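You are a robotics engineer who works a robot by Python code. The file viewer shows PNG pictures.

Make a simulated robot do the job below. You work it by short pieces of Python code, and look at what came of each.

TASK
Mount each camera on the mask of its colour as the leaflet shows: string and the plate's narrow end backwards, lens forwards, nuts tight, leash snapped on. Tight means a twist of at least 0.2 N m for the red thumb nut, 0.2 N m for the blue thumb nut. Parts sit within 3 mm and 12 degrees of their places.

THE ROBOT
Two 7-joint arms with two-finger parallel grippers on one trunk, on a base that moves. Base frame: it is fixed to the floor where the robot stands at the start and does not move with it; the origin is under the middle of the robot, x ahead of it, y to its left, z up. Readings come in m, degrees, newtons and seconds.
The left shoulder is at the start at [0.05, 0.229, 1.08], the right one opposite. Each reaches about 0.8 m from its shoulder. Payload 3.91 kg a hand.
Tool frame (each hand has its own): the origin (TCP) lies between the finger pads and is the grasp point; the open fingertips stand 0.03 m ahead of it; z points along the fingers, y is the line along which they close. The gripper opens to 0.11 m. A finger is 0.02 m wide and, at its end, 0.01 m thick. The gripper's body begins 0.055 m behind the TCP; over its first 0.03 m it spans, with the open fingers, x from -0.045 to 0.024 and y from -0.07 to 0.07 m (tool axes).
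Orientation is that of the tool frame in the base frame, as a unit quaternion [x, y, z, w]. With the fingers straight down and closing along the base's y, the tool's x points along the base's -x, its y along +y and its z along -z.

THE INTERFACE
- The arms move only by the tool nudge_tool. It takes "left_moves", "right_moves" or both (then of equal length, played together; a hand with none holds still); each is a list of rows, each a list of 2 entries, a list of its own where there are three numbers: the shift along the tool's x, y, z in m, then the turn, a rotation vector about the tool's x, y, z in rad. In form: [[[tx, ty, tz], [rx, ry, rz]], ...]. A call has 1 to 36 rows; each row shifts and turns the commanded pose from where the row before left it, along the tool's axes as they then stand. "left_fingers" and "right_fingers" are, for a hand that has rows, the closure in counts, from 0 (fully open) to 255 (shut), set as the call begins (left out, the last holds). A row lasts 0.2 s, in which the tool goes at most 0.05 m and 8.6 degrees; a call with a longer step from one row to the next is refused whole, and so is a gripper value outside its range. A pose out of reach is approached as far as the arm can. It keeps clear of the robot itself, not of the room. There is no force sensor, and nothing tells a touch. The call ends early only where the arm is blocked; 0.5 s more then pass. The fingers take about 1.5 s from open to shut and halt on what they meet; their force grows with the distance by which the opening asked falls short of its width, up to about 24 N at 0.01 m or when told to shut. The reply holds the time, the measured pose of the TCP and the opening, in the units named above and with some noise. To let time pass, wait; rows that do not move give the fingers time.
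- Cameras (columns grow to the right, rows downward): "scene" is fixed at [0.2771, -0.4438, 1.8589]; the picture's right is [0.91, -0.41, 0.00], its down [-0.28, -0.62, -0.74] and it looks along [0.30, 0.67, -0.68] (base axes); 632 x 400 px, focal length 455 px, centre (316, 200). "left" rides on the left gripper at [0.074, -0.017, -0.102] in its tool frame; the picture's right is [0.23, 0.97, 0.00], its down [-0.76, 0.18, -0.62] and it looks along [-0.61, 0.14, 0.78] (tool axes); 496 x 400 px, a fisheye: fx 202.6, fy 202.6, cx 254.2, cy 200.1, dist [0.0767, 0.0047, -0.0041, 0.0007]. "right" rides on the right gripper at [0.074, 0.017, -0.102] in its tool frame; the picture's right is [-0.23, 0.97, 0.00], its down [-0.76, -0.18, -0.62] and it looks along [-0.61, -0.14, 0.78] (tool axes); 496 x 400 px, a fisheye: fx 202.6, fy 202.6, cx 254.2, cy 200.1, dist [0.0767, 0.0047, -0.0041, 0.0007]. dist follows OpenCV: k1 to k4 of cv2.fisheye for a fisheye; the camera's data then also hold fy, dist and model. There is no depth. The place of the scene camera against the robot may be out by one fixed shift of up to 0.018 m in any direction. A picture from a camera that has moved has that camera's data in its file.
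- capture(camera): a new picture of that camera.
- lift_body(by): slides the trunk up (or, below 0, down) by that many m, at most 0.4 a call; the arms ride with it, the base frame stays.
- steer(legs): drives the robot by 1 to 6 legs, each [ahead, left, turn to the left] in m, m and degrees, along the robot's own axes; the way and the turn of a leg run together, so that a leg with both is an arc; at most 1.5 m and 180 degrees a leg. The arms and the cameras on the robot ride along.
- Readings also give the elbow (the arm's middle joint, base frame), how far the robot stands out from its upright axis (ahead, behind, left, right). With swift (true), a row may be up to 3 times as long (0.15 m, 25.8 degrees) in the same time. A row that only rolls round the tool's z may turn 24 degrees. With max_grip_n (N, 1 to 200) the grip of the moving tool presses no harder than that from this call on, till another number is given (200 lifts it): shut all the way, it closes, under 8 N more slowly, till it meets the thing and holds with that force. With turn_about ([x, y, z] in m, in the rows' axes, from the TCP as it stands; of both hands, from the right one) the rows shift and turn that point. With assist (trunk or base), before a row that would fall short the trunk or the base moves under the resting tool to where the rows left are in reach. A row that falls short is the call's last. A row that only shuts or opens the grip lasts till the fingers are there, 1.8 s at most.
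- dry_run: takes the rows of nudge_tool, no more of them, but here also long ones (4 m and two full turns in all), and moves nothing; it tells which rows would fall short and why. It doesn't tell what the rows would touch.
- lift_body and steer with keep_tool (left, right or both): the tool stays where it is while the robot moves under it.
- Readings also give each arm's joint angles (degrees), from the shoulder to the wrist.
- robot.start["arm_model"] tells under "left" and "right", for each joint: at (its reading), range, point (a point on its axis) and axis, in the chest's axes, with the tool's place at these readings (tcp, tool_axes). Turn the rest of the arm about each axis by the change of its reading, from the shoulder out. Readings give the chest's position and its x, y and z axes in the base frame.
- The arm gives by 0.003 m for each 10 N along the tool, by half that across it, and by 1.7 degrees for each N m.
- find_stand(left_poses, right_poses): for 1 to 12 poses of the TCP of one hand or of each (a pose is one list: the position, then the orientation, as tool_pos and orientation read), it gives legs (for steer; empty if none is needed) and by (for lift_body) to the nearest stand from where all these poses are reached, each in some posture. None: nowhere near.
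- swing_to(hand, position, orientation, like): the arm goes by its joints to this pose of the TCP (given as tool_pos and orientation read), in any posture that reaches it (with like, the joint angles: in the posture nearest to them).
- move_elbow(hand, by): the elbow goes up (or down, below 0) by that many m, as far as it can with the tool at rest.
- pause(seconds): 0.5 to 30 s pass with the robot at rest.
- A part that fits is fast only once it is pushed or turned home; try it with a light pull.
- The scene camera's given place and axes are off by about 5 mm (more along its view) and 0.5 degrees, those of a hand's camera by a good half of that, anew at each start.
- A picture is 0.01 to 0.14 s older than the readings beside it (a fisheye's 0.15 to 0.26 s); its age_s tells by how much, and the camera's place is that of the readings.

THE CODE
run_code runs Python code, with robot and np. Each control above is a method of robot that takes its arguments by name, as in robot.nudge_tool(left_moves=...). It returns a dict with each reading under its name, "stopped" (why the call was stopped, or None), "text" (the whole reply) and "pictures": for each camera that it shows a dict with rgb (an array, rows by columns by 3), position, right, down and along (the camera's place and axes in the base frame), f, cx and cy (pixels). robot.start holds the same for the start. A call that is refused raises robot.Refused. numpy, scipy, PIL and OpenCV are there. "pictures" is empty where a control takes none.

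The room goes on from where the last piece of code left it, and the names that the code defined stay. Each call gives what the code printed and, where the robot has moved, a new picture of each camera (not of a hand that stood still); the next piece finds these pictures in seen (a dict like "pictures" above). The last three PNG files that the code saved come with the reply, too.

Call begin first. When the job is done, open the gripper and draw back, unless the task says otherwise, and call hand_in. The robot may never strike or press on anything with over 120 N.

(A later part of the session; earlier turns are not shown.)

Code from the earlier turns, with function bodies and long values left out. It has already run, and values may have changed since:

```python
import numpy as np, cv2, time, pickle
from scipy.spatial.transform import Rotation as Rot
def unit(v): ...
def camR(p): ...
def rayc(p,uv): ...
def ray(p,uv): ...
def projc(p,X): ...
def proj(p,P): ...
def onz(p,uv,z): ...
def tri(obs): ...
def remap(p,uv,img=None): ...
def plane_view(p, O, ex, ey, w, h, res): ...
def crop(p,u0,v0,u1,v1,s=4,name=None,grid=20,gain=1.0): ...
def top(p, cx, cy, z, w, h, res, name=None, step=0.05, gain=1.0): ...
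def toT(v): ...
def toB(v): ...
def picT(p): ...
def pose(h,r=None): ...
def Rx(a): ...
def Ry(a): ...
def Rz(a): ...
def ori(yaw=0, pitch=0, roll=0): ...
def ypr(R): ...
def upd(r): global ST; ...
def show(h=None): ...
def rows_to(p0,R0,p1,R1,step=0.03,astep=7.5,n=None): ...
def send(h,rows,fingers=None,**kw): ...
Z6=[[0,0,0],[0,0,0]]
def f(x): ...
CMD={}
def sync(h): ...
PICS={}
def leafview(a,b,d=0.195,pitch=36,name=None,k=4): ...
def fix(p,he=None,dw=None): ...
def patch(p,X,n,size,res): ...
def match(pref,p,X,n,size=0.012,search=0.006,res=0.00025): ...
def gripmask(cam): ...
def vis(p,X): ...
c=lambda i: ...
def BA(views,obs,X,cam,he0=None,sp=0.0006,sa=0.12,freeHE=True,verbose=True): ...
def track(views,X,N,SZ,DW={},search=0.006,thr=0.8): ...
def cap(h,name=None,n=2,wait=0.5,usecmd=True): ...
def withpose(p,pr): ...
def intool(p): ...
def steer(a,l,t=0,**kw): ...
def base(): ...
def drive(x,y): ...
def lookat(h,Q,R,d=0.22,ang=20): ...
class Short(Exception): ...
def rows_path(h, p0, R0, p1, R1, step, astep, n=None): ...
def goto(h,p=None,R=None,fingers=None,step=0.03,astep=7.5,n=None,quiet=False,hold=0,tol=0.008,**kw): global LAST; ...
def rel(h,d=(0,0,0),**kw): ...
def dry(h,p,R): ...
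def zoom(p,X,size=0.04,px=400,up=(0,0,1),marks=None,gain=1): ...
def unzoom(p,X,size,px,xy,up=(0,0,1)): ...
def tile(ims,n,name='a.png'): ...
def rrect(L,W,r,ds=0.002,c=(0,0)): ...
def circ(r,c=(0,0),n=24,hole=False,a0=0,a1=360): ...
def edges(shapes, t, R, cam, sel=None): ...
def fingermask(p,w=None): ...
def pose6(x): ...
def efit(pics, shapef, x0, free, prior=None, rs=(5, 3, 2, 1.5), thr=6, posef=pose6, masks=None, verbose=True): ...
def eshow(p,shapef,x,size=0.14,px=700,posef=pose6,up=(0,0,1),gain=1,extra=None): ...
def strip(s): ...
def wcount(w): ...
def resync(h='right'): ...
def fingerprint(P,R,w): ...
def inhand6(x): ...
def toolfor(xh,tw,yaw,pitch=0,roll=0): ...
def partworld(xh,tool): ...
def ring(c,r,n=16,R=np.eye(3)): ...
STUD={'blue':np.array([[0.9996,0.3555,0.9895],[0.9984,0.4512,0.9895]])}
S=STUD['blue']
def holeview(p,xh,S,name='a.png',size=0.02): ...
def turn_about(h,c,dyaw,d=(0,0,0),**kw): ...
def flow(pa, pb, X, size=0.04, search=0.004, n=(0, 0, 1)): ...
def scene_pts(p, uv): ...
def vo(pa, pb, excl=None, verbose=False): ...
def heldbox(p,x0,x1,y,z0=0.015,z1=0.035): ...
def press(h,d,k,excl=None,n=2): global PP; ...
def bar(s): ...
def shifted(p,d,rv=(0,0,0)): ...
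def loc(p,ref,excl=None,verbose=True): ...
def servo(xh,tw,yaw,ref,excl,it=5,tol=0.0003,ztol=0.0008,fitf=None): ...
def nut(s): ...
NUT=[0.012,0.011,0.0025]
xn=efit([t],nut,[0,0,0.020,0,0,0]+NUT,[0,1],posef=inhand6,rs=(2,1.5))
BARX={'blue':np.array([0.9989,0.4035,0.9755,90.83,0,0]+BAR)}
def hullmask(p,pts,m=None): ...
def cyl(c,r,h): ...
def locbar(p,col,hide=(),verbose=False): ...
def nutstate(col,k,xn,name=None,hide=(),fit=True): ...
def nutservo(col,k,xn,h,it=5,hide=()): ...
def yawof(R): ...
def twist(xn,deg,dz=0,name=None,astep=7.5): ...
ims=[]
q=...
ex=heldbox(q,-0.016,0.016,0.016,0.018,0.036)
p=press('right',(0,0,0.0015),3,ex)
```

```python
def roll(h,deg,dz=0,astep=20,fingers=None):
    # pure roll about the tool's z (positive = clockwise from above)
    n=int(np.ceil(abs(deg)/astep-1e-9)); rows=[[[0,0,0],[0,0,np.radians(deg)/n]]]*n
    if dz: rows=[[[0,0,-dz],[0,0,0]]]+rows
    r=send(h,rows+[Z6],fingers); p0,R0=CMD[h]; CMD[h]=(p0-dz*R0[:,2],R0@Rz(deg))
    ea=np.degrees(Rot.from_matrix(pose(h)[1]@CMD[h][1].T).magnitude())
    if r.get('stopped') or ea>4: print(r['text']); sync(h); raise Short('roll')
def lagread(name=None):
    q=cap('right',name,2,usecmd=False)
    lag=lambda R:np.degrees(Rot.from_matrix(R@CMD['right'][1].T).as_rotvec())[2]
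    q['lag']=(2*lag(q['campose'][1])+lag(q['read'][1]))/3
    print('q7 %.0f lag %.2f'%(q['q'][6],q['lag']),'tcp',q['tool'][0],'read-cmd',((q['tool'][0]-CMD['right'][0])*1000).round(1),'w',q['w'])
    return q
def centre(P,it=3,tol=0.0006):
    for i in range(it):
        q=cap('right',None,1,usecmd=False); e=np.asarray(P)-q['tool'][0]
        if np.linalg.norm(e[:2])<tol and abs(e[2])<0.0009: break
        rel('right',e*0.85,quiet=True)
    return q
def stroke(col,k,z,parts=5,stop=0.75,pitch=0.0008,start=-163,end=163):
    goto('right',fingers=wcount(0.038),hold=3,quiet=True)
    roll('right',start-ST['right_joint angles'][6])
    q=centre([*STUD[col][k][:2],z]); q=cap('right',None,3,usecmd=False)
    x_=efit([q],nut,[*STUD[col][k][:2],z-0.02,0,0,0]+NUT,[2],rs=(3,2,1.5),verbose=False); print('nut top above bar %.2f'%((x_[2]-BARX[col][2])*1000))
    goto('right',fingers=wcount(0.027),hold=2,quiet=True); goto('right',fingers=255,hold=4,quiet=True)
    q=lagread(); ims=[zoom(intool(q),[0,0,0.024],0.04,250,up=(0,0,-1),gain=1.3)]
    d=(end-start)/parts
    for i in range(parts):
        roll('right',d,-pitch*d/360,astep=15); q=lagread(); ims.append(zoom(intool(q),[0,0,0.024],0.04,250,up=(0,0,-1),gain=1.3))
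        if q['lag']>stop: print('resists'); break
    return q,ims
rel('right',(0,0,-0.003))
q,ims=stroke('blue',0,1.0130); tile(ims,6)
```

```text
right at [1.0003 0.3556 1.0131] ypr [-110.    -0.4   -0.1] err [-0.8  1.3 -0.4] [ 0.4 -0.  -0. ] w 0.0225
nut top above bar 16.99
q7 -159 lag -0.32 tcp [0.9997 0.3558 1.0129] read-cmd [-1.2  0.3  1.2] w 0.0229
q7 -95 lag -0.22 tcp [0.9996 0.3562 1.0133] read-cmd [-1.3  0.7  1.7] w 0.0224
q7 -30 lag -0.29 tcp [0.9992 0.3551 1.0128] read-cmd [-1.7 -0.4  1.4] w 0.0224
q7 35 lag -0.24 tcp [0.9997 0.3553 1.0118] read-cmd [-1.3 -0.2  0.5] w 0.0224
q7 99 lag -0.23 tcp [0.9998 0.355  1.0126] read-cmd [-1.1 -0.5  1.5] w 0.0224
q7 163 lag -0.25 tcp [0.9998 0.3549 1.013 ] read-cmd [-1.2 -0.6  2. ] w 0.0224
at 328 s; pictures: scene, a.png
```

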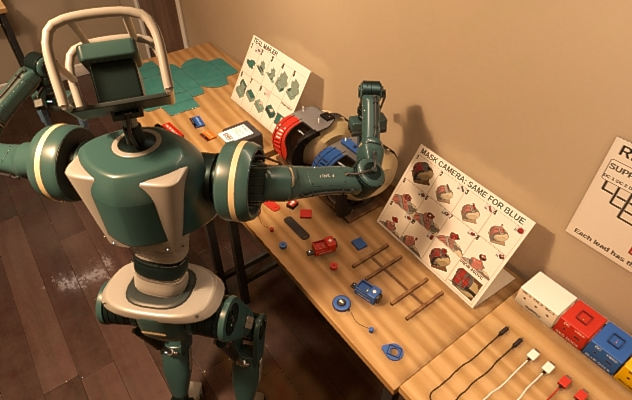

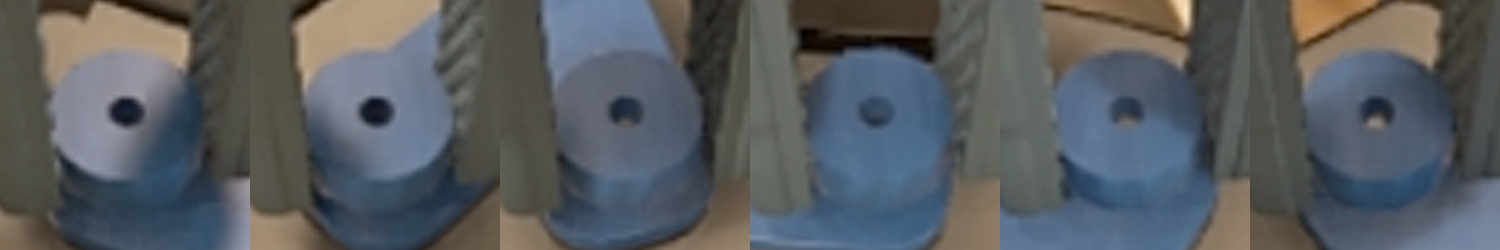

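```python
def stroke(col,k,z,parts=5,stop=0.3,pitch=0.0008,start=-163,end=163):
    goto('right',fingers=wcount(0.038),hold=3,quiet=True)
    roll('right',start-8-ST['right_joint angles'][6] if start>-160 else start-ST['right_joint angles'][6])
    q=centre([*STUD[col][k][:2],z]); roll('right',4); q=cap('right',None,3,usecmd=False)
    x_=efit([q],nut,[*STUD[col][k][:2],z-0.0215,0,0,0]+NUT,[2],rs=(4,3,2,1.5),verbose=False); print('nut top above bar %.2f'%((x_[2]-BARX[col][2])*1000))
    l0=lagread()['lag']
    goto('right',fingers=wcount(0.027),hold=2,quiet=True); goto('right',fingers=255,hold=4,quiet=True)
    ims=[]; d=(end-ST['right_joint angles'][6])/parts; res=False
    for i in range(parts):
        roll('right',d,-pitch*d/360,astep=15); q=lagread(); ims.append(zoom(intool(q),[0,0,0.024],0.04,250,up=(0,0,-1),gain=1.3))
        if q['lag']-l0>stop: print('resists: extra lag %.2f'%(q['lag']-l0)); res=True; break
    return res,ims
allims=[]
for j in range(3):
    res,ims=stroke('blue',0,1.0125); allims+=ims
    if res: break
tile(allims,5)
```

```text
nut top above bar 16.30
q7 -156 lag 0.10 tcp [0.9986 0.3561 1.0121] read-cmd [-1.3  0.5  0.6] w 0.0372
q7 -93 lag 0.03 tcp [0.9994 0.3557 1.0117] read-cmd [-0.5  0.1  0.4] w 0.022
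q7 -29 lag -0.38 tcp [1.     0.3567 1.0115] read-cmd [0.1 1.  0.3] w 0.022
q7 35 lag -0.60 tcp [1.0008 0.3562 1.0111] read-cmd [0.9 0.5 0.1] w 0.022
q7 97 lag -0.44 tcp [1.0005 0.3549 1.0116] read-cmd [ 0.6 -0.7  0.7] w 0.022
q7 160 lag -0.43 tcp [1.     0.355  1.0109] read-cmd [ 0.2 -0.6  0.2] w 0.022
nut top above bar 15.21
q7 -156 lag -0.24 tcp [0.9993 0.3552 1.0123] read-cmd [-0.5  0.3  1.2] w 0.0376
q7 -92 lag -0.33 tcp [0.9989 0.3557 1.0118] read-cmd [-0.9  0.8  0.8] w 0.0225
q7 -29 lag -0.45 tcp [1.0001 0.3566 1.0114] read-cmd [0.3 1.7 0.5] w 0.0225
q7 34 lag -0.42 tcp [1.0007 0.3557 1.0121] read-cmd [1.  0.8 1.4] w 0.0225
q7 98 lag -0.60 tcp [1.0001 0.3552 1.012 ] read-cmd [0.4 0.2 1.5] w 0.0225
q7 161 lag -0.51 tcp [0.9997 0.3542 1.0115] read-cmd [-0.1 -0.7  1.1] w 0.0225
nut top above bar 15.41
q7 -157 lag -0.16 tcp [0.9993 0.3559 1.0125] read-cmd [-0.5  1.   2.1] w 0.0373
q7 -93 lag -0.35 tcp [0.9993 0.3564 1.0115] read-cmd [-0.5  1.4  1.2] w 0.0221
q7 -29 lag -0.38 tcp [0.999  0.3564 1.0118] read-cmd [-0.8  1.4  1.6] w 0.0221
q7 34 lag -0.45 tcp [0.9997 0.3558 1.0118] read-cmd [-0.   0.9  1.8] w 0.0221
q7 98 lag -0.57 tcp [0.9994 0.3549 1.0113] read-cmd [-0.4 -0.   1.5] w 0.0221
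q7 161 lag -0.41 tcp [0.9997 0.3548 1.0112] read-cmd [-0.1 -0.1  1.5] w 0.0224
at 392 s; pictures: scene, right, a.png
```

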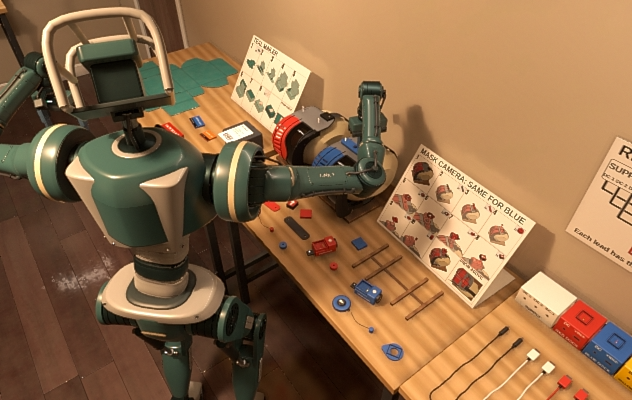

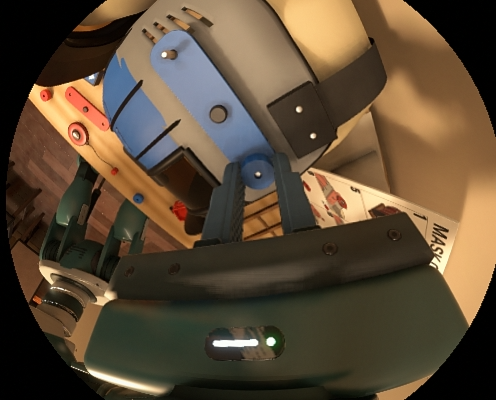

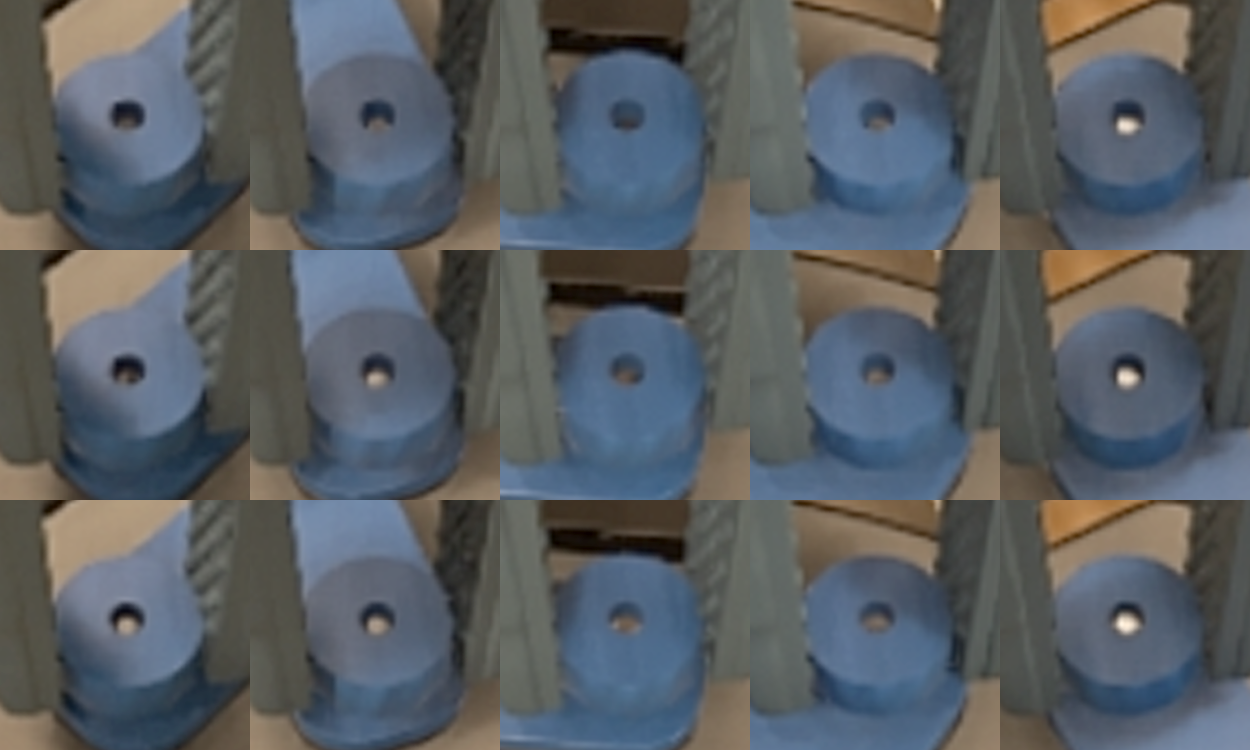

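```python
res,ims=stroke('blue',0,1.012,parts=12,stop=0.35,pitch=0.0003); tile(ims,6)
```

```text
nut top above bar 15.56
q7 -156 lag -0.54 tcp [0.9992 0.3552 1.0128] read-cmd [-1.4 -0.7  2.2] w 0.0373
q7 -130 lag -0.08 tcp [0.9996 0.3551 1.0126] read-cmd [-1.  -0.8  2.1] w 0.0226
resists: extra lag 0.46
at 404 s; pictures: scene, right, a.png
```

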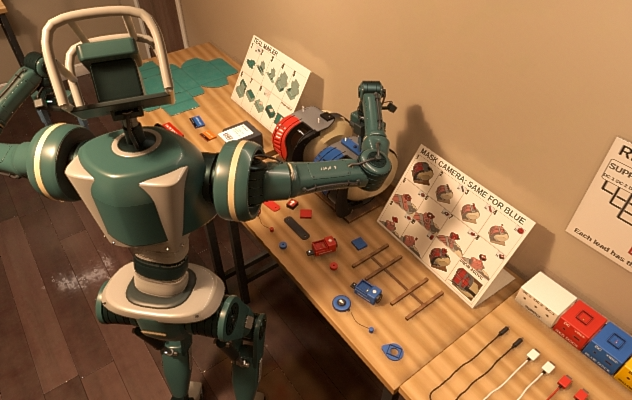

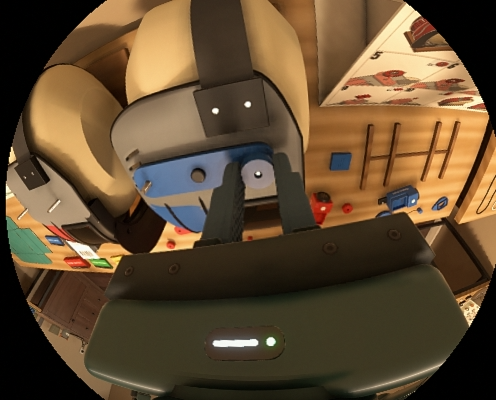

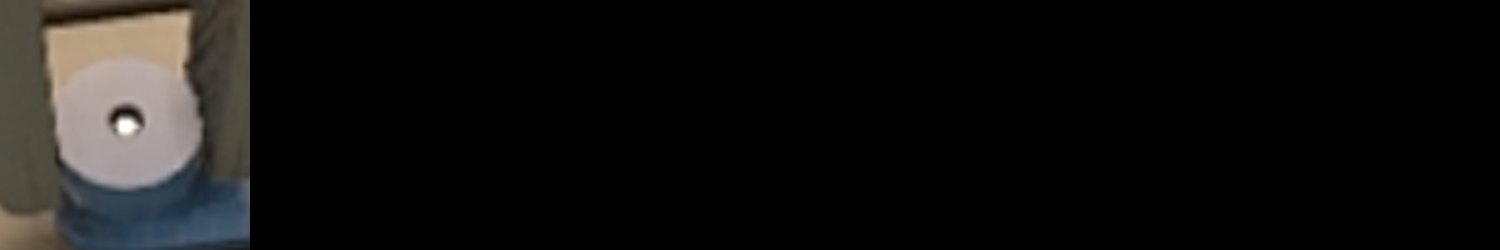

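```python
ims=[]
for i in range(10):
    roll('right',12,astep=6); q=lagread(); ims.append(zoom(intool(q),[0,0,0.026],0.036,300,up=(0,0,-1),gain=1.3))
    if q['lag']>0.6: break
tile(ims,5)
```

```text
q7 -118 lag -0.10 tcp [0.9988 0.3553 1.0119] read-cmd [-1.8 -0.7  1.3] w 0.0227
q7 -106 lag -0.17 tcp [0.9988 0.3561 1.0123] read-cmd [-1.8  0.2  1.7] w 0.024
q7 -94 lag -0.32 tcp [0.9994 0.3559 1.0121] read-cmd [-1.2 -0.1  1.5] w 0.0239
q7 -82 lag -0.59 tcp [0.9993 0.3553 1.0119] read-cmd [-1.3 -0.7  1.3] w 0.023
q7 -70 lag -0.35 tcp [0.9998 0.3555 1.0124] read-cmd [-0.8 -0.5  1.8] w 0.0225
q7 -58 lag -0.45 tcp [1.0002 0.3558 1.0119] read-cmd [-0.4 -0.1  1.4] w 0.0237
q7 -47 lag -0.32 tcp [0.9995 0.3551 1.0126] read-cmd [-1.1 -0.9  2.1] w 0.0239
q7 -34 lag -0.54 tcp [0.9994 0.3555 1.0117] read-cmd [-1.2 -0.4  1.1] w 0.0231
q7 -22 lag -0.31 tcp [0.9997 0.3562 1.0123] read-cmd [-0.9  0.2  1.7] w 0.0227
q7 -11 lag -0.11 tcp [0.9996 0.3556 1.0119] read-cmd [-1.1 -0.3  1.3] w 0.0238
at 417 s; pictures: scene, right, a.png
```

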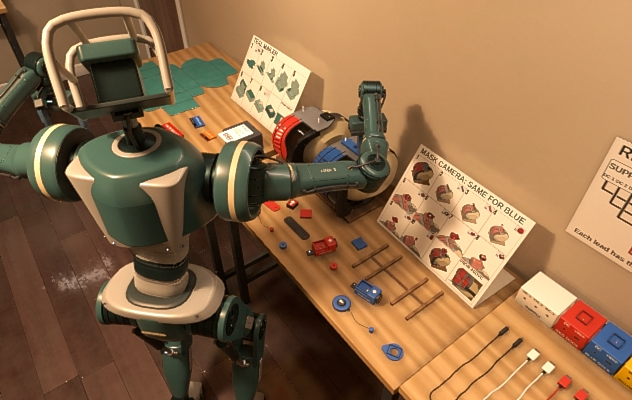

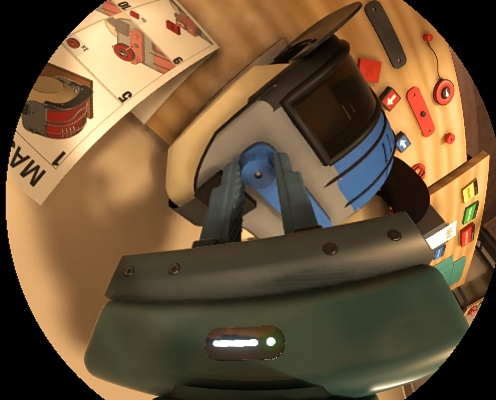

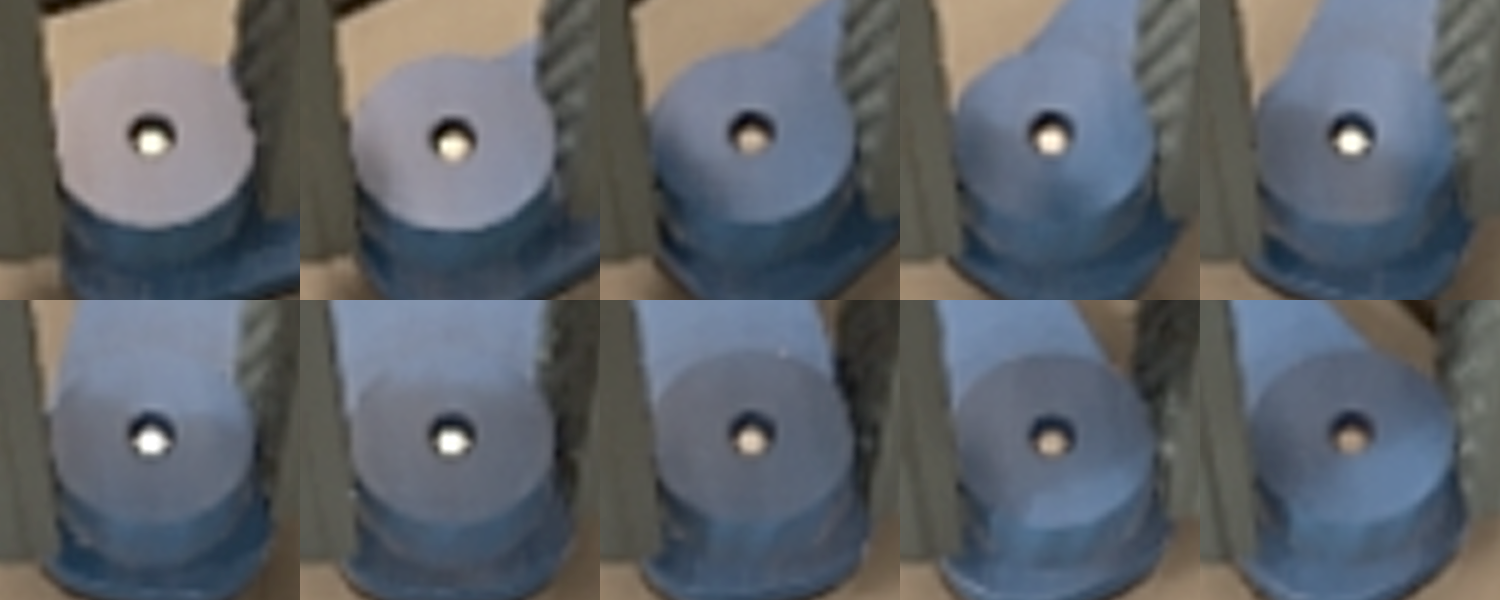

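```python
def lagscan(n,d,ex):
    pa=cap('right',None,1,usecmd=False); tot=0; out=[]
    for i in range(n):
        r=send('right',[[[0,0,0],[0,0,np.radians(d)]]]); CMD['right']=(CMD['right'][0],CMD['right'][1]@Rz(d))
        l1=np.degrees(Rot.from_matrix(pose('right')[1]@CMD['right'][1].T).as_rotvec())[2]; w1=ST['right_width']
        pb=cap('right',None,1,usecmd=False); l2=np.degrees(Rot.from_matrix(pb['campose'][1]@CMD['right'][1].T).as_rotvec())[2]
        dp,da=vo(pa,pb,ex); tot+=da[2]+d; pa=pb
        out.append((pb['q'][6],round(l1,2),round(l2,2),round(tot,2),w1,pb['w']))
    for o in out: print(o)
    return pa
ex=heldbox(q,-0.016,0.016,0.016,0.018,0.036)
pa=lagscan(14,4,ex)
goto('right',fingers=wcount(0.038),hold=3); pb=cap('right',None,1,usecmd=False); print('release',vo(pa,pb,ex))
pa=lagscan(5,4,ex)
```

```text
(-6.8, np.float64(0.01), np.float64(-0.24), np.float64(0.01), 0.0239, 0.0239)
(-2.9, np.float64(0.06), np.float64(-0.12), np.float64(0.14), 0.0239, 0.0239)
(1.2, np.float64(0.09), np.float64(-0.27), np.float64(-0.02), 0.0239, 0.0241)
(5.4, np.float64(-0.33), np.float64(-0.36), np.float64(-0.15), 0.024, 0.024)
(9.6, np.float64(-0.38), np.float64(-0.56), np.float64(-0.3), 0.0238, 0.0238)
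(13.3, np.float64(-0.33), np.float64(-0.37), np.float64(-0.15), 0.023, 0.023)
(17.3, np.float64(-0.42), np.float64(-0.54), np.float64(-0.36), 0.023, 0.0222)
(20.8, np.float64(0.24), np.float64(0.05), np.float64(0.31), 0.0222, 0.0225)
(24.8, np.float64(0.43), np.float64(-0.16), np.float64(0.13), 0.0224, 0.0224)
(28.9, np.float64(0.3), np.float64(-0.12), np.float64(0.16), 0.0228, 0.0228)
(32.8, np.float64(0.09), np.float64(-0.33), np.float64(0.12), 0.0234, 0.0234)
(37.0, np.float64(0.31), np.float64(-0.06), np.float64(0.23), 0.0237, 0.0237)
(41.0, np.float64(-0.05), np.float64(-0.19), np.float64(0.17), 0.0242, 0.0242)
(44.7, np.float64(0.22), np.float64(-0.02), np.float64(0.34), 0.0241, 0.0239)
right at [0.9994 0.3577 1.0129] ypr [ 7.4 -0.4  0.2] err [-1.2  1.8  2.3] [ 0.1  0.5 -0.5] w 0.0378
release (array([-0.0006,  0.0004, -0.    ]), array([ 0.3282,  0.4099, -0.5409]))
(48.8, np.float64(-0.55), np.float64(-0.35), np.float64(0.05), 0.0378, 0.0378)
(52.8, np.float64(-0.81), np.float64(-0.6), np.float64(-0.01), 0.0378, 0.0378)
(56.7, np.float64(-0.49), np.float64(-0.4), np.float64(0.24), 0.0378, 0.0378)
(60.9, np.float64(-0.62), np.float64(-0.66), np.float64(0.08), 0.0378, 0.0378)
(64.8, np.float64(-0.29), np.float64(-0.22), np.float64(0.38), 0.0378, 0.0378)
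at 439 s; pictures: scene, right
```

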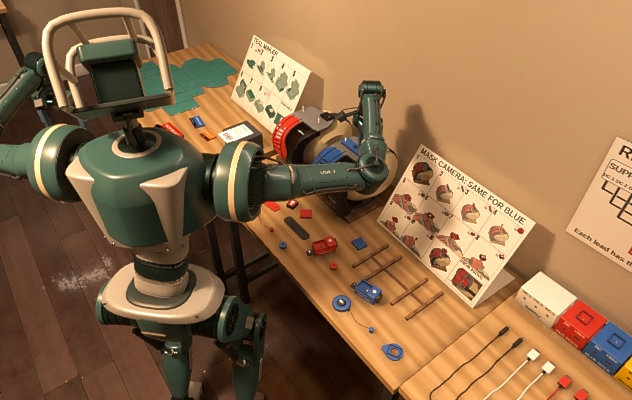

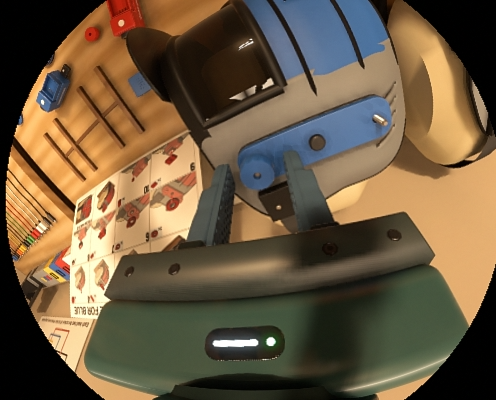

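```python
def picknut(xy,yaw=90):
    goto('right',[*xy,0.86],ori(yaw,0),fingers=wcount(0.045)); resync()
    goto('right',[*xy,0.82],ori(yaw,0),step=0.015); p=cap('right',None,3,usecmd=False)
    x_=efit([p],nut,[*xy,0.775,0,0,0]+NUT,[0,1],rs=(5,3,2,1.5)); CMD['right']=p['tool']
    goto('right',[*x_[:2],0.7955],ori(yaw,0),step=0.008)
    for i in range(3):
        p=cap('right',None,2,usecmd=False); x_=efit([p],nut,[*x_[:2],0.775,0,0,0]+NUT,[0,1],rs=(3,2,1.5),verbose=False)
        e=x_[:3]+[0,0,0.0202]-p['tool'][0]; print('nut - tcp',(e*1000).round(2))
        if np.linalg.norm(e[:2])<0.0007 or i==2: break
        rel('right',e*0.8,quiet=True)
    zt=p['tool'][0][2]-0.775
    goto('right',fingers=wcount(0.028),hold=3,quiet=True); goto('right',fingers=255,hold=5,quiet=True)
    rel('right',(0,0,0.03),step=0.01); p=cap('right',None,3); t=intool(p)
    xn=efit([t],nut,[0,0,zt,0,0,0]+NUT,[0,1],posef=inhand6,rs=(2,1.5))
    return xn,eshow(t,nut,xn,0.05,450,posef=inhand6,up=(0,0,-1),gain=1.3)
rel('right',(0,0,0.05),step=0.012); resync()
goto('right',[0.86,0.35,1.07],ori(40,0)); goto('right',[0.72,0.34,0.98],ori(90,0)); show('right')
xn,im0=picknut((0.665,0.3402)); tile([im0],1)
```

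```text
right at [0.9994 0.3569 1.0617] ypr [-12.4  -0.1   0.1] err [-1.3  0.9  1.1] [ 0.1  0.1 -0.3] w 0.0378
right at [0.8617 0.3494 1.0707] ypr [40.2  0.5 -0.3] err [ 1.7 -0.6  0.7] [ 0.1 -0.6  0.2] w 0.0378
right at [0.7214 0.34   0.9786] ypr [90.   0.4 -0.4] err [ 1.4  0.  -1.4] [ 0.4 -0.4  0. ] w 0.0378
right p [0.7214 0.34   0.9786] ypr [90.   0.4 -0.4] w 0.0378 q [50.5, 79.4, -56.1, 140.1, 81.3, -91.6, 13.6] elb [0.772 0.043 1.163]
right at [0.6669 0.3406 0.8596] ypr [90.   0.1 -0.2] err [ 1.9  0.4 -0.4] [ 0.1 -0.2  0. ] w 0.0445
right at [0.6657 0.3396 0.8197] ypr [90.   0.2 -0. ] err [ 0.7 -0.6 -0.3] [ 0.2 -0.   0. ] w 0.0445
efit [0.6643 0.3401 0.775 ] [0. 0. 0.] [12.  11.   2.5] n [61] med px 0.15
right at [0.6648 0.3407 0.7935] ypr [89.9  0.   0.3] err [ 0.5  0.6 -2. ] [ 0.   0.3 -0.1] w 0.0445
nut - tcp [ 0.55 -0.27  0.58]
right at [0.6648 0.3405 0.8253] ypr [89.9  0.1  0.2] err [ 0.5  0.4 -0.2] [ 0.1  0.2 -0.1] w 0.0225
efit [ 0.0001 -0.0001  0.0196] [0. 0. 0.] [12.  11.   2.5] n [38] med px 0.26
at 455 s; pictures: scene, right, a.png
```

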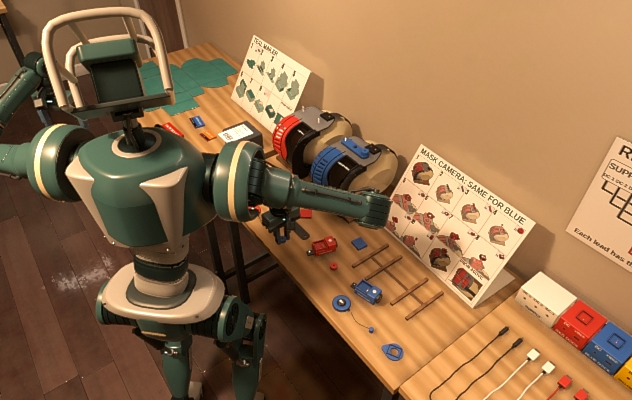

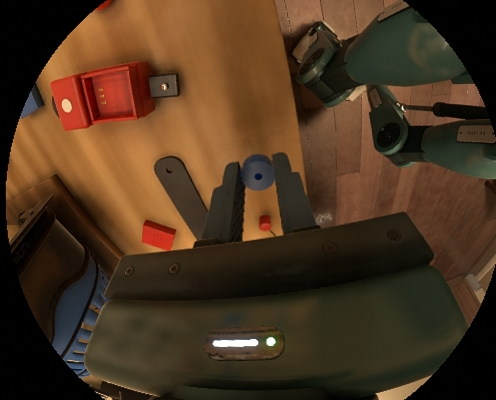

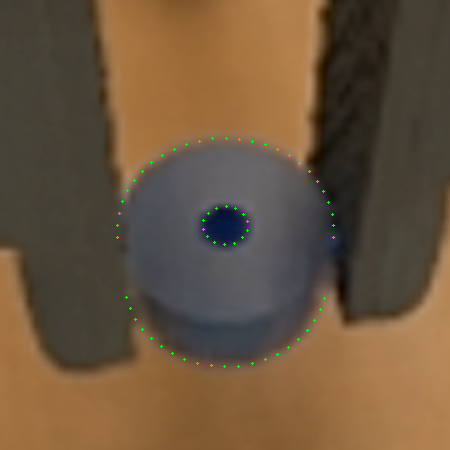

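```python
goto('right',[0.74,0.35,0.95],ori(90,0)); goto('right',[0.85,0.40,1.08],ori(130,0))
P_,R_=toolfor(xn,S[1]+[0,0,0.015+0.045],180+190); goto('right',P_,R_); resync()
P_,R_=toolfor(xn,S[1]+[0,0,0.015+0.023],180+190); goto('right',P_,R_,step=0.008); show('right')
hide=[cyl([*S[0][:2],0.991],0.0125,0.015)]
q,t,_=nutstate('blue',1,xn,hide=hide)
tile([zoom(q,S[1],0.03,450,marks=ring(S[1],0.0017)),eshow(q,bar,BARX['blue'],0.15,450)],2)
q=nutservo('blue',1,xn,0.002,4,hide=hide)
for i in range(4):
    rel('right',(0,0,-0.0016),n=2,quiet=True); q,t,x_=nutstate('blue',1,xn,hide=hide)
```

```text
right at [0.7419 0.3489 0.9483] ypr [89.9  0.   0.3] err [ 1.9 -1.1 -1.7] [ 0.   0.3 -0.1] w 0.0225
right at [0.8526 0.4004 1.0805] ypr [129.8   0.3   0.1] err [2.6 0.4 0.5] [ 0.2  0.3 -0.2] w 0.0225
right at [1.     0.4501 1.0652] ypr [-169.9    0.5    0.1] err [ 1.7 -1.  -3.9] [-0.2  0.5  0.1] w 0.0225
right at [0.9984 0.4504 1.0464] ypr [-170.     0.1   -0.2] err [ 0.1 -0.7 -0.7] [ 0.2  0.1 -0. ] w 0.0225
right p [0.9984 0.4504 1.0464] ypr [-170.     0.1   -0.2] w 0.0225 q [81.8, 47.8, -66.9, 62.4, 77.2, -102.1, -132.8] elb [0.821 0.217 1.176]
nut axis off mm [-1.75 -0.51] top above bar 51.59 in hand [-0.12 19.67] loc-cmd [-1.7 -0.6 -0.4] yaw -169.4 w 0.0225
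nut axis off mm [-1.59 -0.63] top above bar 52.01 in hand [-0.1  19.62] loc-cmd [-1.5 -0.7  0. ] yaw -169.4 w 0.0225
nut axis off mm [0.97 0.31] top above bar 30.58 in hand [-0.1  19.62] loc-cmd [-0.6 -0.4 -0.4] yaw -169.5 w 0.0225
nut axis off mm [ 0.45 -0.59] top above bar 30.72 in hand [-0.1  19.62] loc-cmd [-0.4 -1.1 -0.6] yaw -169.6 w 0.0225
nut axis off mm [-0.42  0.09] top above bar 30.66 in hand [-0.1  19.62] loc-cmd [-1.  -0.8 -0.8] yaw -169.5 w 0.0225
nut axis off mm [-0.36 -0.02] top above bar 29.67 in hand [-0.13 19.7 ] loc-cmd [-0.9 -1.  -0.1] yaw -169.5 w 0.0225
nut axis off mm [-0.47  0.05] top above bar 28.01 in hand [-0.13 19.67] loc-cmd [-1.  -0.9 -0.2] yaw -169.5 w 0.0225
nut axis off mm [-0.85 -0.42] top above bar 26.50 in hand [-0.12 19.7 ] loc-cmd [-1.4 -1.3 -0.1] yaw -169.5 w 0.0225
nut axis off mm [-0.95 -0.75] top above bar 24.38 in hand [-0.11 19.72] loc-cmd [-1.5 -1.7 -0.6] yaw -169.5 w 0.0225
at 470 s; pictures: scene, right, a.png
```

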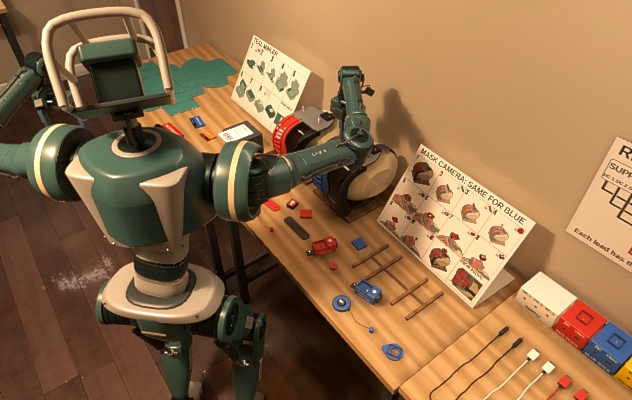

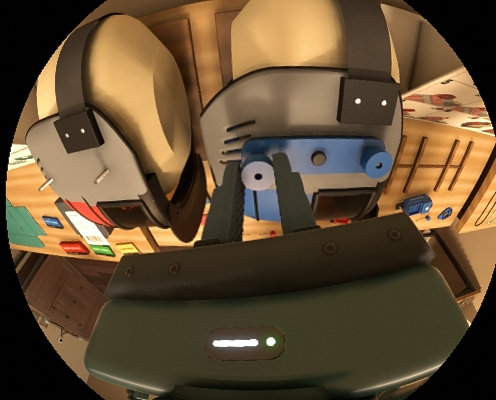

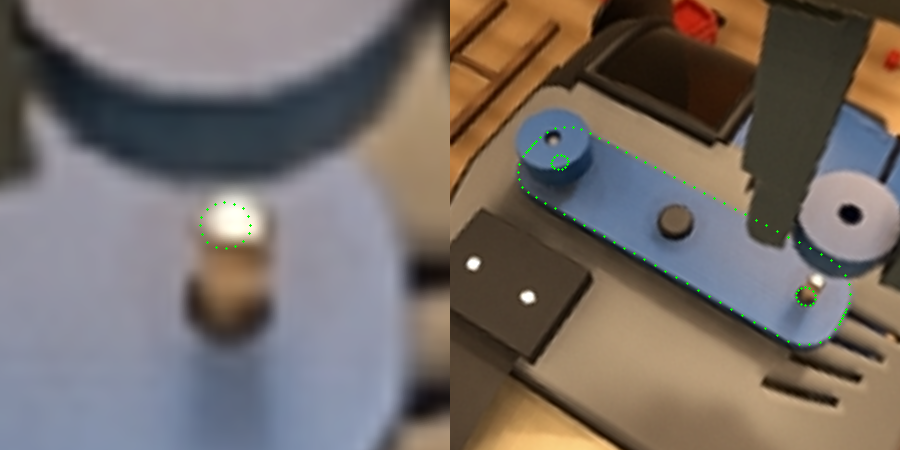

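```python
for i in range(5):
    rel('right',(0,0,-0.0016),n=2,quiet=True); q,t,x_=nutstate('blue',1,xn,hide=hide)
    if (t[2]-BARX['blue'][2])<0.0187 and q['tool'][0][2]-CMD['right'][0][2]>0.0003: break
```

```text
nut axis off mm [-1.09 -1.96] top above bar 22.13 in hand [-0.23 19.74] loc-cmd [-1.6 -3.  -1.2] yaw -169.4 w 0.0225
nut axis off mm [-1.44 -0.5 ] top above bar 20.34 in hand [-0.22 19.73] loc-cmd [-2.  -1.6 -1.4] yaw -169.5 w 0.0225
nut axis off mm [-1.06 -0.94] top above bar 19.80 in hand [-0.19 19.75] loc-cmd [-1.6 -1.9 -0.4] yaw -169.3 w 0.0225
nut axis off mm [-0.98 -1.51] top above bar 17.88 in hand [-0.19 19.94] loc-cmd [-1.5 -2.5 -0.5] yaw -169.4 w 0.0225
nut axis off mm [-1.07 -1.64] top above bar 17.71 in hand [-0.22 19.95] loc-cmd [-1.6 -2.7  1. ] yaw -169.4 w 0.0225
at 476 s; pictures: scene, right
```

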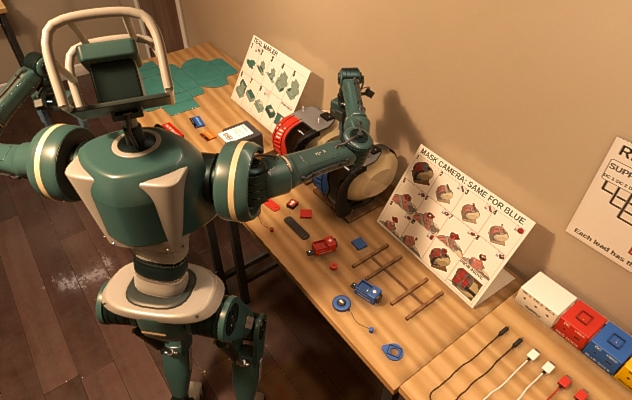

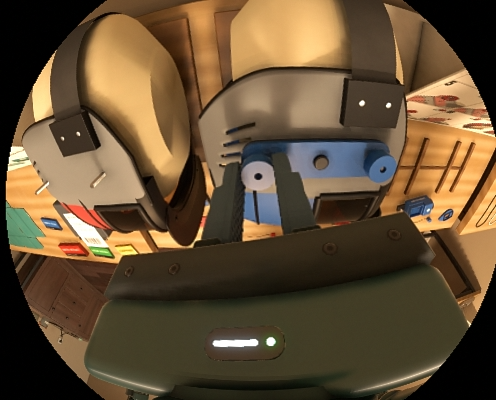

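```python
def firststroke():
    lagread(); d=(160-ST['right_joint angles'][6])/5
    for i in range(5): roll('right',d,-0.0001,astep=10); q=lagread()
    ex=heldbox(q,-0.016,0.016,0.016,0.018,0.036)
    press('right',(0,0,0.002),2,ex); rel('right',(0,0,-0.003),quiet=True)
firststroke()
```

```text
q7 -133 lag -0.02 tcp [0.998  0.4519 1.0138] read-cmd [-0.9 -0.   1.7] w 0.0225
q7 -75 lag 0.05 tcp [0.9982 0.4517 1.0132] read-cmd [-0.7 -0.2  1.1] w 0.0225
q7 -16 lag 0.14 tcp [0.9976 0.4517 1.0134] read-cmd [-1.3 -0.2  1.4] w 0.0225
q7 42 lag -0.31 tcp [0.9982 0.4518 1.0137] read-cmd [-0.7 -0.1  1.8] w 0.0225
q7 100 lag -0.37 tcp [0.9986 0.4517 1.0134] read-cmd [-0.3 -0.2  1.6] w 0.0225
q7 158 lag -0.17 tcp [0.999  0.4515 1.0132] read-cmd [ 0.1 -0.4  1.5] w 0.0225
step 0 moved mm [-0.09 -0.06 -0.05] turn [ 0.07 -0.12  0.13] total [-0.09 -0.06 -0.05] read [0.9989 0.4515 1.0132] read-cmd [ 0.  -0.5 -0.5] w 0.0225
step 1 moved mm [-0.08  0.02  0.  ] turn [-0.03 -0.06  0.12] total [-0.17 -0.05 -0.05] read [0.999  0.4515 1.0132] read-cmd [ 0.1 -0.4 -2.5] w 0.0225
at 491 s; pictures: scene, right
```

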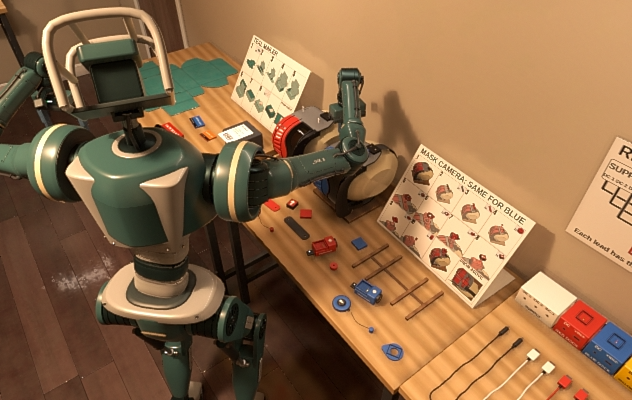

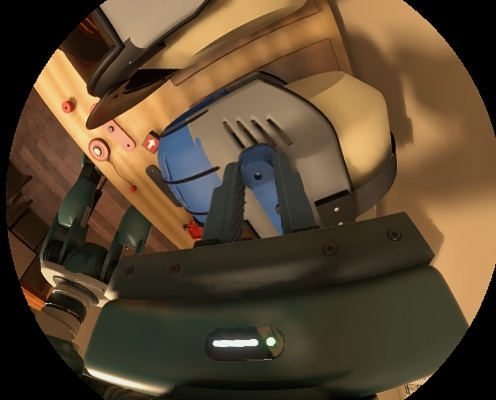

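```python
def stroke2(xy,z,pitch=0.0006,start=-160,end=160,d=30,slips=3):
    goto('right',fingers=wcount(0.038),hold=3,quiet=True)
    roll('right',start-ST['right_joint angles'][6])
    q=centre([*xy,z]); q=cap('right',None,3,usecmd=False)
    x_=efit([q],nut,[*xy,z-0.0215,0,0,0]+NUT,[2],rs=(4,3,2,1.5),verbose=False)
    lagnow=lambda:np.degrees(Rot.from_matrix(pose('right')[1]@CMD['right'][1].T).as_rotvec())[2]
    l0=lagnow()
    goto('right',fingers=wcount(0.027),hold=2,quiet=True); goto('right',fingers=255,hold=4,quiet=True)
    W=[];Lg=[]; ns=0
    while ST['right_joint angles'][6]+d<end+3:
        roll('right',d,-pitch*d/360 if ns==0 else 0,astep=10); W.append(ST['right_width']); Lg.append(lagnow()-l0)
        if len(W)>1 and abs(W[-1]-W[-2])>0.0005: ns+=1
        if ns>=slips: break
    print('nut top z %.4f'%x_[2],'w',[round(w*1000,1) for w in W],'lag',np.round(Lg,1),'tcp',pose('right')[0])
    return ns
for j in range(6):
    ns=stroke2(S[1][:2],1.0125)
    if ns>=3: print('slips'); break
```

```text
nut top z 0.9931 w [22.3, 22.3, 22.3, 22.3, 22.3, 22.3, 22.3, 22.3, 22.3, 22.3] lag [ 0.5  0.6  0.4  0.5  0.3  0.   0.5 -0.1  0.4  0.2] tcp [0.9988 0.4505 1.01  ]
nut top z 0.9912 w [24.0, 24.0, 24.0, 24.0, 24.0, 24.0, 23.9, 23.9, 23.9, 23.9] lag [ 0.3  0.1  0.2  0.2 -0.  -0.2  0.1  0.2  0.2 -0.1] tcp [0.9983 0.4515 1.0117]
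nut top z 0.9908 w [23.8, 23.8, 23.8, 23.8, 23.8, 23.8, 23.8, 23.7, 23.7, 23.7] lag [ 0.2 -0.2 -0.2 -0.2 -0.2 -0.3  0.  -0.3  0.  -0.1] tcp [0.9978 0.4511 1.0107]
nut top z 0.9908 w [22.4, 22.4, 22.4, 22.4, 22.4, 22.4, 22.4, 22.4, 22.4, 22.4] lag [ 0.3  0.3  0.  -0.2 -0.2 -0.1  0.  -0.1  0.3  0.3] tcp [0.9988 0.4511 1.0119]
nut top z 0.9894 w [22.4, 22.4, 22.5, 23.1, 22.8, 24.0, 22.8] lag [ 0.6  0.7  0.5  0.6 -0.1  0.6  0.7] tcp [0.9974 0.4514 1.0113]
slips
at 594 s; pictures: scene, right
```

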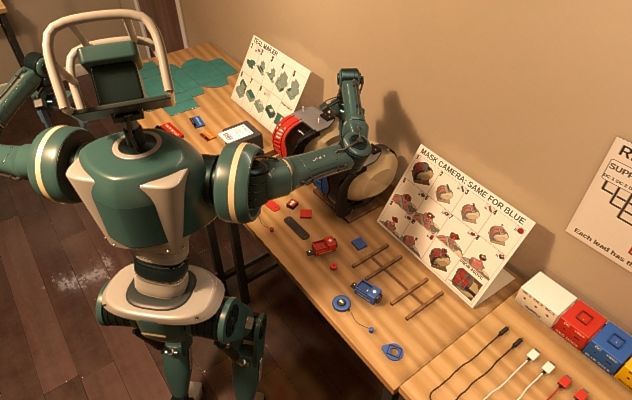

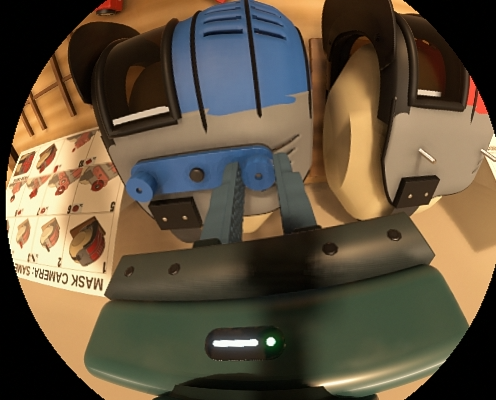

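```python
lagnow=lambda:np.degrees(Rot.from_matrix(pose('right')[1]@CMD['right'][1].T).as_rotvec())[2]
def finish(n=8,d=7):
    o=[]
    for i in range(n): roll('right',d); o.append((round(ST['right_width']*1000,1),round(float(lagnow()),2)))
    goto('right',fingers=wcount(0.038),hold=3,quiet=True); f=[]
    for i in range(4): roll('right',5); f.append(round(float(lagnow()),2))
    print('gripping (opening, lag)',o,'free lag',f)
finish()
rel('right',(0,0,0.03),step=0.01); goto('right',[*S[0][:2],1.042],ori(90,0)); resync(); goto('right',[*S[0][:2],1.012],ori(90,0),step=0.008); centre([*S[0][:2],1.012])
goto('right',fingers=wcount(0.027),hold=2,quiet=True); goto('right',fingers=255,hold=4,quiet=True)
finish(12,8)
rel('right',(0,0,0.035),step=0.01)
```

```text
gripping (opening, lag) [(23.6, 0.32), (23.9, 0.08), (23.9, 0.32), (23.6, 0.09), (22.9, -0.31), (22.6, 0.29), (22.9, 0.34), (23.4, 0.38)] free lag [-0.13, -0.11, -0.29, -0.37]
right at [0.9975 0.4522 1.0416] ypr [-71.  -0.   0.] err [-0.3  0.1  1.4] [ 0.   0.  -0.4] w 0.0376
right at [0.9986 0.3556 1.0445] ypr [90.   0.3 -0.2] err [-1.   0.1  2.5] [ 0.3 -0.2  0. ] w 0.0376
right at [1.0008 0.3545 1.0094] ypr [90.3 -0.2  0.3] err [ 1.2 -1.  -2.6] [-0.2  0.3  0.3] w 0.0376
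gripping (opening, lag) [(23.4, -0.0), (22.4, 0.21), (23.0, 0.74), (23.3, 0.74), (24.1, 0.53), (24.2, 0.21), (23.2, 0.11), (22.6, 0.6), (23.0, 0.77), (23.7, 0.66), (24.2, 0.4), (24.0, -0.11)] free lag [0.08, 0.26, 0.1, 0.03]
right at [0.9993 0.3548 1.0477] ypr [-26.    0.3  -0.2] err [ 0.4 -1.2 -0.8] [-0.3 -0.1  0. ] w 0.0378
at 625 s; pictures: scene, right
```

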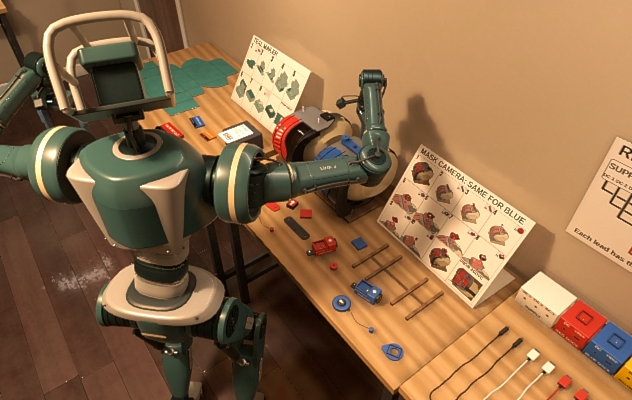

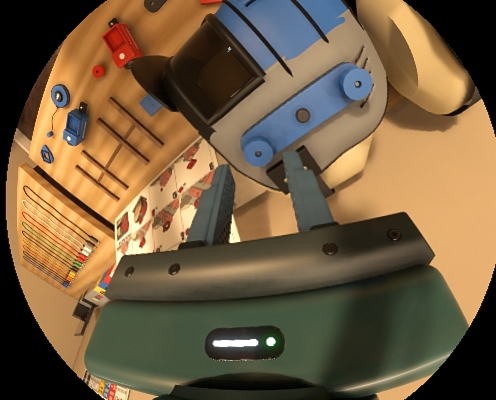

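```python
vs=[]
for t_,R_ in (([0.995,0.39,1.04],ori(-40,0)),([0.999,0.40,1.04],ori(45,0)),([1.0,0.41,1.04],ori(135,0)),([0.955,0.39,1.025],ori(0,40))):
    goto('right',t_,R_,fingers=0,quiet=True); vs.append(cap('right','boss%d'%len(vs),3))
def boss(s): return [(*circ(s[0],n=32),-s[1],0)]
hide=[cyl([*s_[:2],0.991],0.0125,0.015) for s_ in S]
xB=efit(vs[:3],bar,BARX['blue'],[0,1,2,3],masks=[hullmask(p,hide) for p in vs[:3]],rs=(3,2,1.5))
xbo=efit(vs,boss,[0.999,0.4033,0.9795,0,0,0,0.006,0.004],[0,1,2,6,7],rs=(3,2,1.5))
for k in (0,1): efit(vs,nut,[*S[k][:2],0.9905,0,0,0]+NUT,[0,1,2],rs=(3,2,1.5))
tile([eshow(q,boss,xbo,0.03,300) for q in vs]+[zoom(vs[3],[0.999,y,0.98],0.05,300) for y in (0.451,0.355)],6)
```

```text
efit [0.9992 0.4023 0.976 ] [90.2  0.   0. ] [121.   31.6  12.5   4.   95.8   3. ] n [48, 47, 53] med px 0.16
efit [0.9994 0.403  0.9798] [0. 0. 0.] [5.92 3.19] n [32, 32, 32, 32] med px 0.14
efit [0.9996 0.3555 0.991 ] [0. 0. 0.] [12.  11.   2.5] n [55, 57, 50, 60] med px 0.20
efit [0.9986 0.4517 0.9908] [0. 0. 0.] [12.  11.   2.5] n [58, 57, 50, 33] med px 0.21
at 638 s; pictures: scene, right, a.png
```

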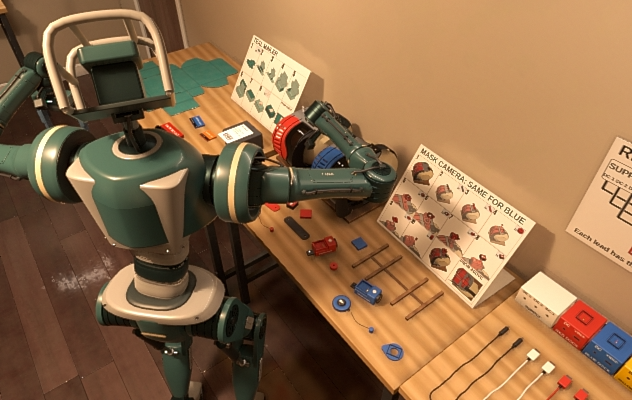

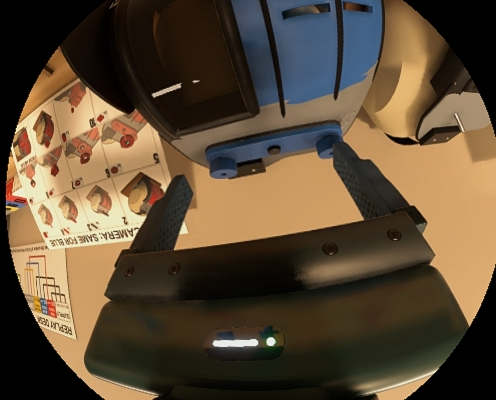

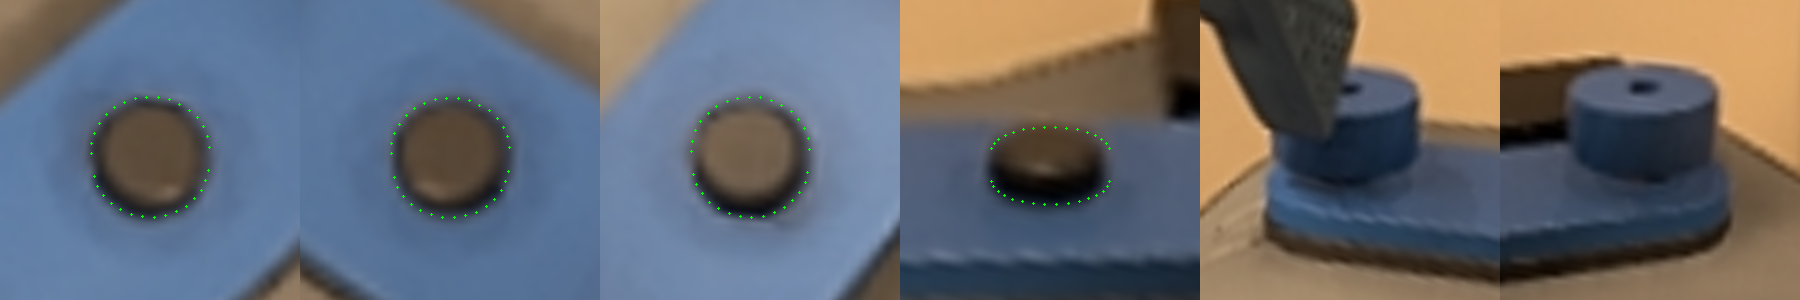

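```python
goto('right',[0.90,0.35,1.07],ori(0,15)); goto('right',[0.78,0.10,1.02],ori(0,0)); resync()
for nm,t_,R_ in (('d0',[0.72,0.02,0.85],ori(0,0)),('d1',[0.68,0.04,0.85],ori(90,0)),('d2',[0.66,0.0,0.84],ori(0,35)),('d3',[0.66,-0.11,0.84],ori(0,35)),('d4',[0.74,-0.13,0.83],ori(0,0)),('d5',[0.70,-0.11,0.83],ori(80,0))):
    goto('right',t_,R_); cap('right',nm,3); print(ST['right_joint angles'])
tile([zoom(PICS[v],[0.6805,0.0576,0.77],0.08,450,gain=1.2) for v in ('d0','d1','d2')]+[zoom(PICS[v],[0.7015,-0.135,0.765],0.08,450,gain=1.2) for v in ('d3','d4','d5')],3)
tile([zoom(PICS[v],[0.6925,-0.054,0.768],0.04,300,gain=1.2) for v in ('d0','d2','d3','d5')],4,'b.png')
```

```text
right at [0.8993 0.3499 1.0699] ypr [ 0.5 15.2 -0.3] err [-0.7 -0.1 -0.1] [-0.3 -0.2  0.4] w 0.11
right at [0.781  0.0977 1.0188] ypr [ 0.2 -0.  -0.1] err [ 1.  -2.3 -1.2] [-0.1  0.   0.2] w 0.11
right at [0.7215 0.0213 0.848 ] ypr [0.2 0.1 0.1] err [ 1.5  1.3 -2. ] [ 0.1 -0.1  0.2] w 0.11
[65.7, 131.6, -119.5, 123.8, 75.1, -41.5, 39.4]
right at [0.6806 0.0421 0.8496] ypr [90.2  0.3 -0. ] err [ 0.6  2.1 -0.4] [ 0.3 -0.   0.2] w 0.11
[47.3, 127.2, -117.1, 131.8, 59.8, -28.1, -28.9]
right at [0.6617 0.0029 0.8388] ypr [-0.1 35.1  0.2] err [ 1.7  2.9 -1.2] [ 0.2 -0.1  0. ] w 0.11
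[18.6, 104.5, -133.0, 130.5, -54.8, -68.2, 170.5]
right at [ 0.6625 -0.0326  0.84  ] ypr [ 0.5 35.  -0.4] err [ 2.5 77.4  0. ] [-0.3  0.   0.2] w 0.11
['right hand out of reach, approached as far as the arm can: row 2 (row 2: joint 3, 7 at its end (1 is at the shoulder); short by 0.02 m and 0.0 degrees)']
Traceback (most recent call last):
  File "code66", line 4, in <module>
    goto('right',t_,R_); cap('right',nm,3); print(ST['right_joint angles'])
    ~~~~^^^^^^^^^^^^^^^
Short: time: 655.1
left_tool_pos: [0.0564, 0.9418, 1.0873]
left_orientation: [-0.481, 0.877, 0.001, -0.001]
left_width: 0.1098
left_joint angles: [34.8, 77.7, -11.4, 108.2, 87.3, -115.8, 22.5]
left_elbow: [-0.1511, 0.7703, 1.1479]
right_tool_pos: [0.6542, 0.1093, 0.84]
right_orientation: [-0.105, 0.948, 0.
at 655 s; pictures: scene, right
```

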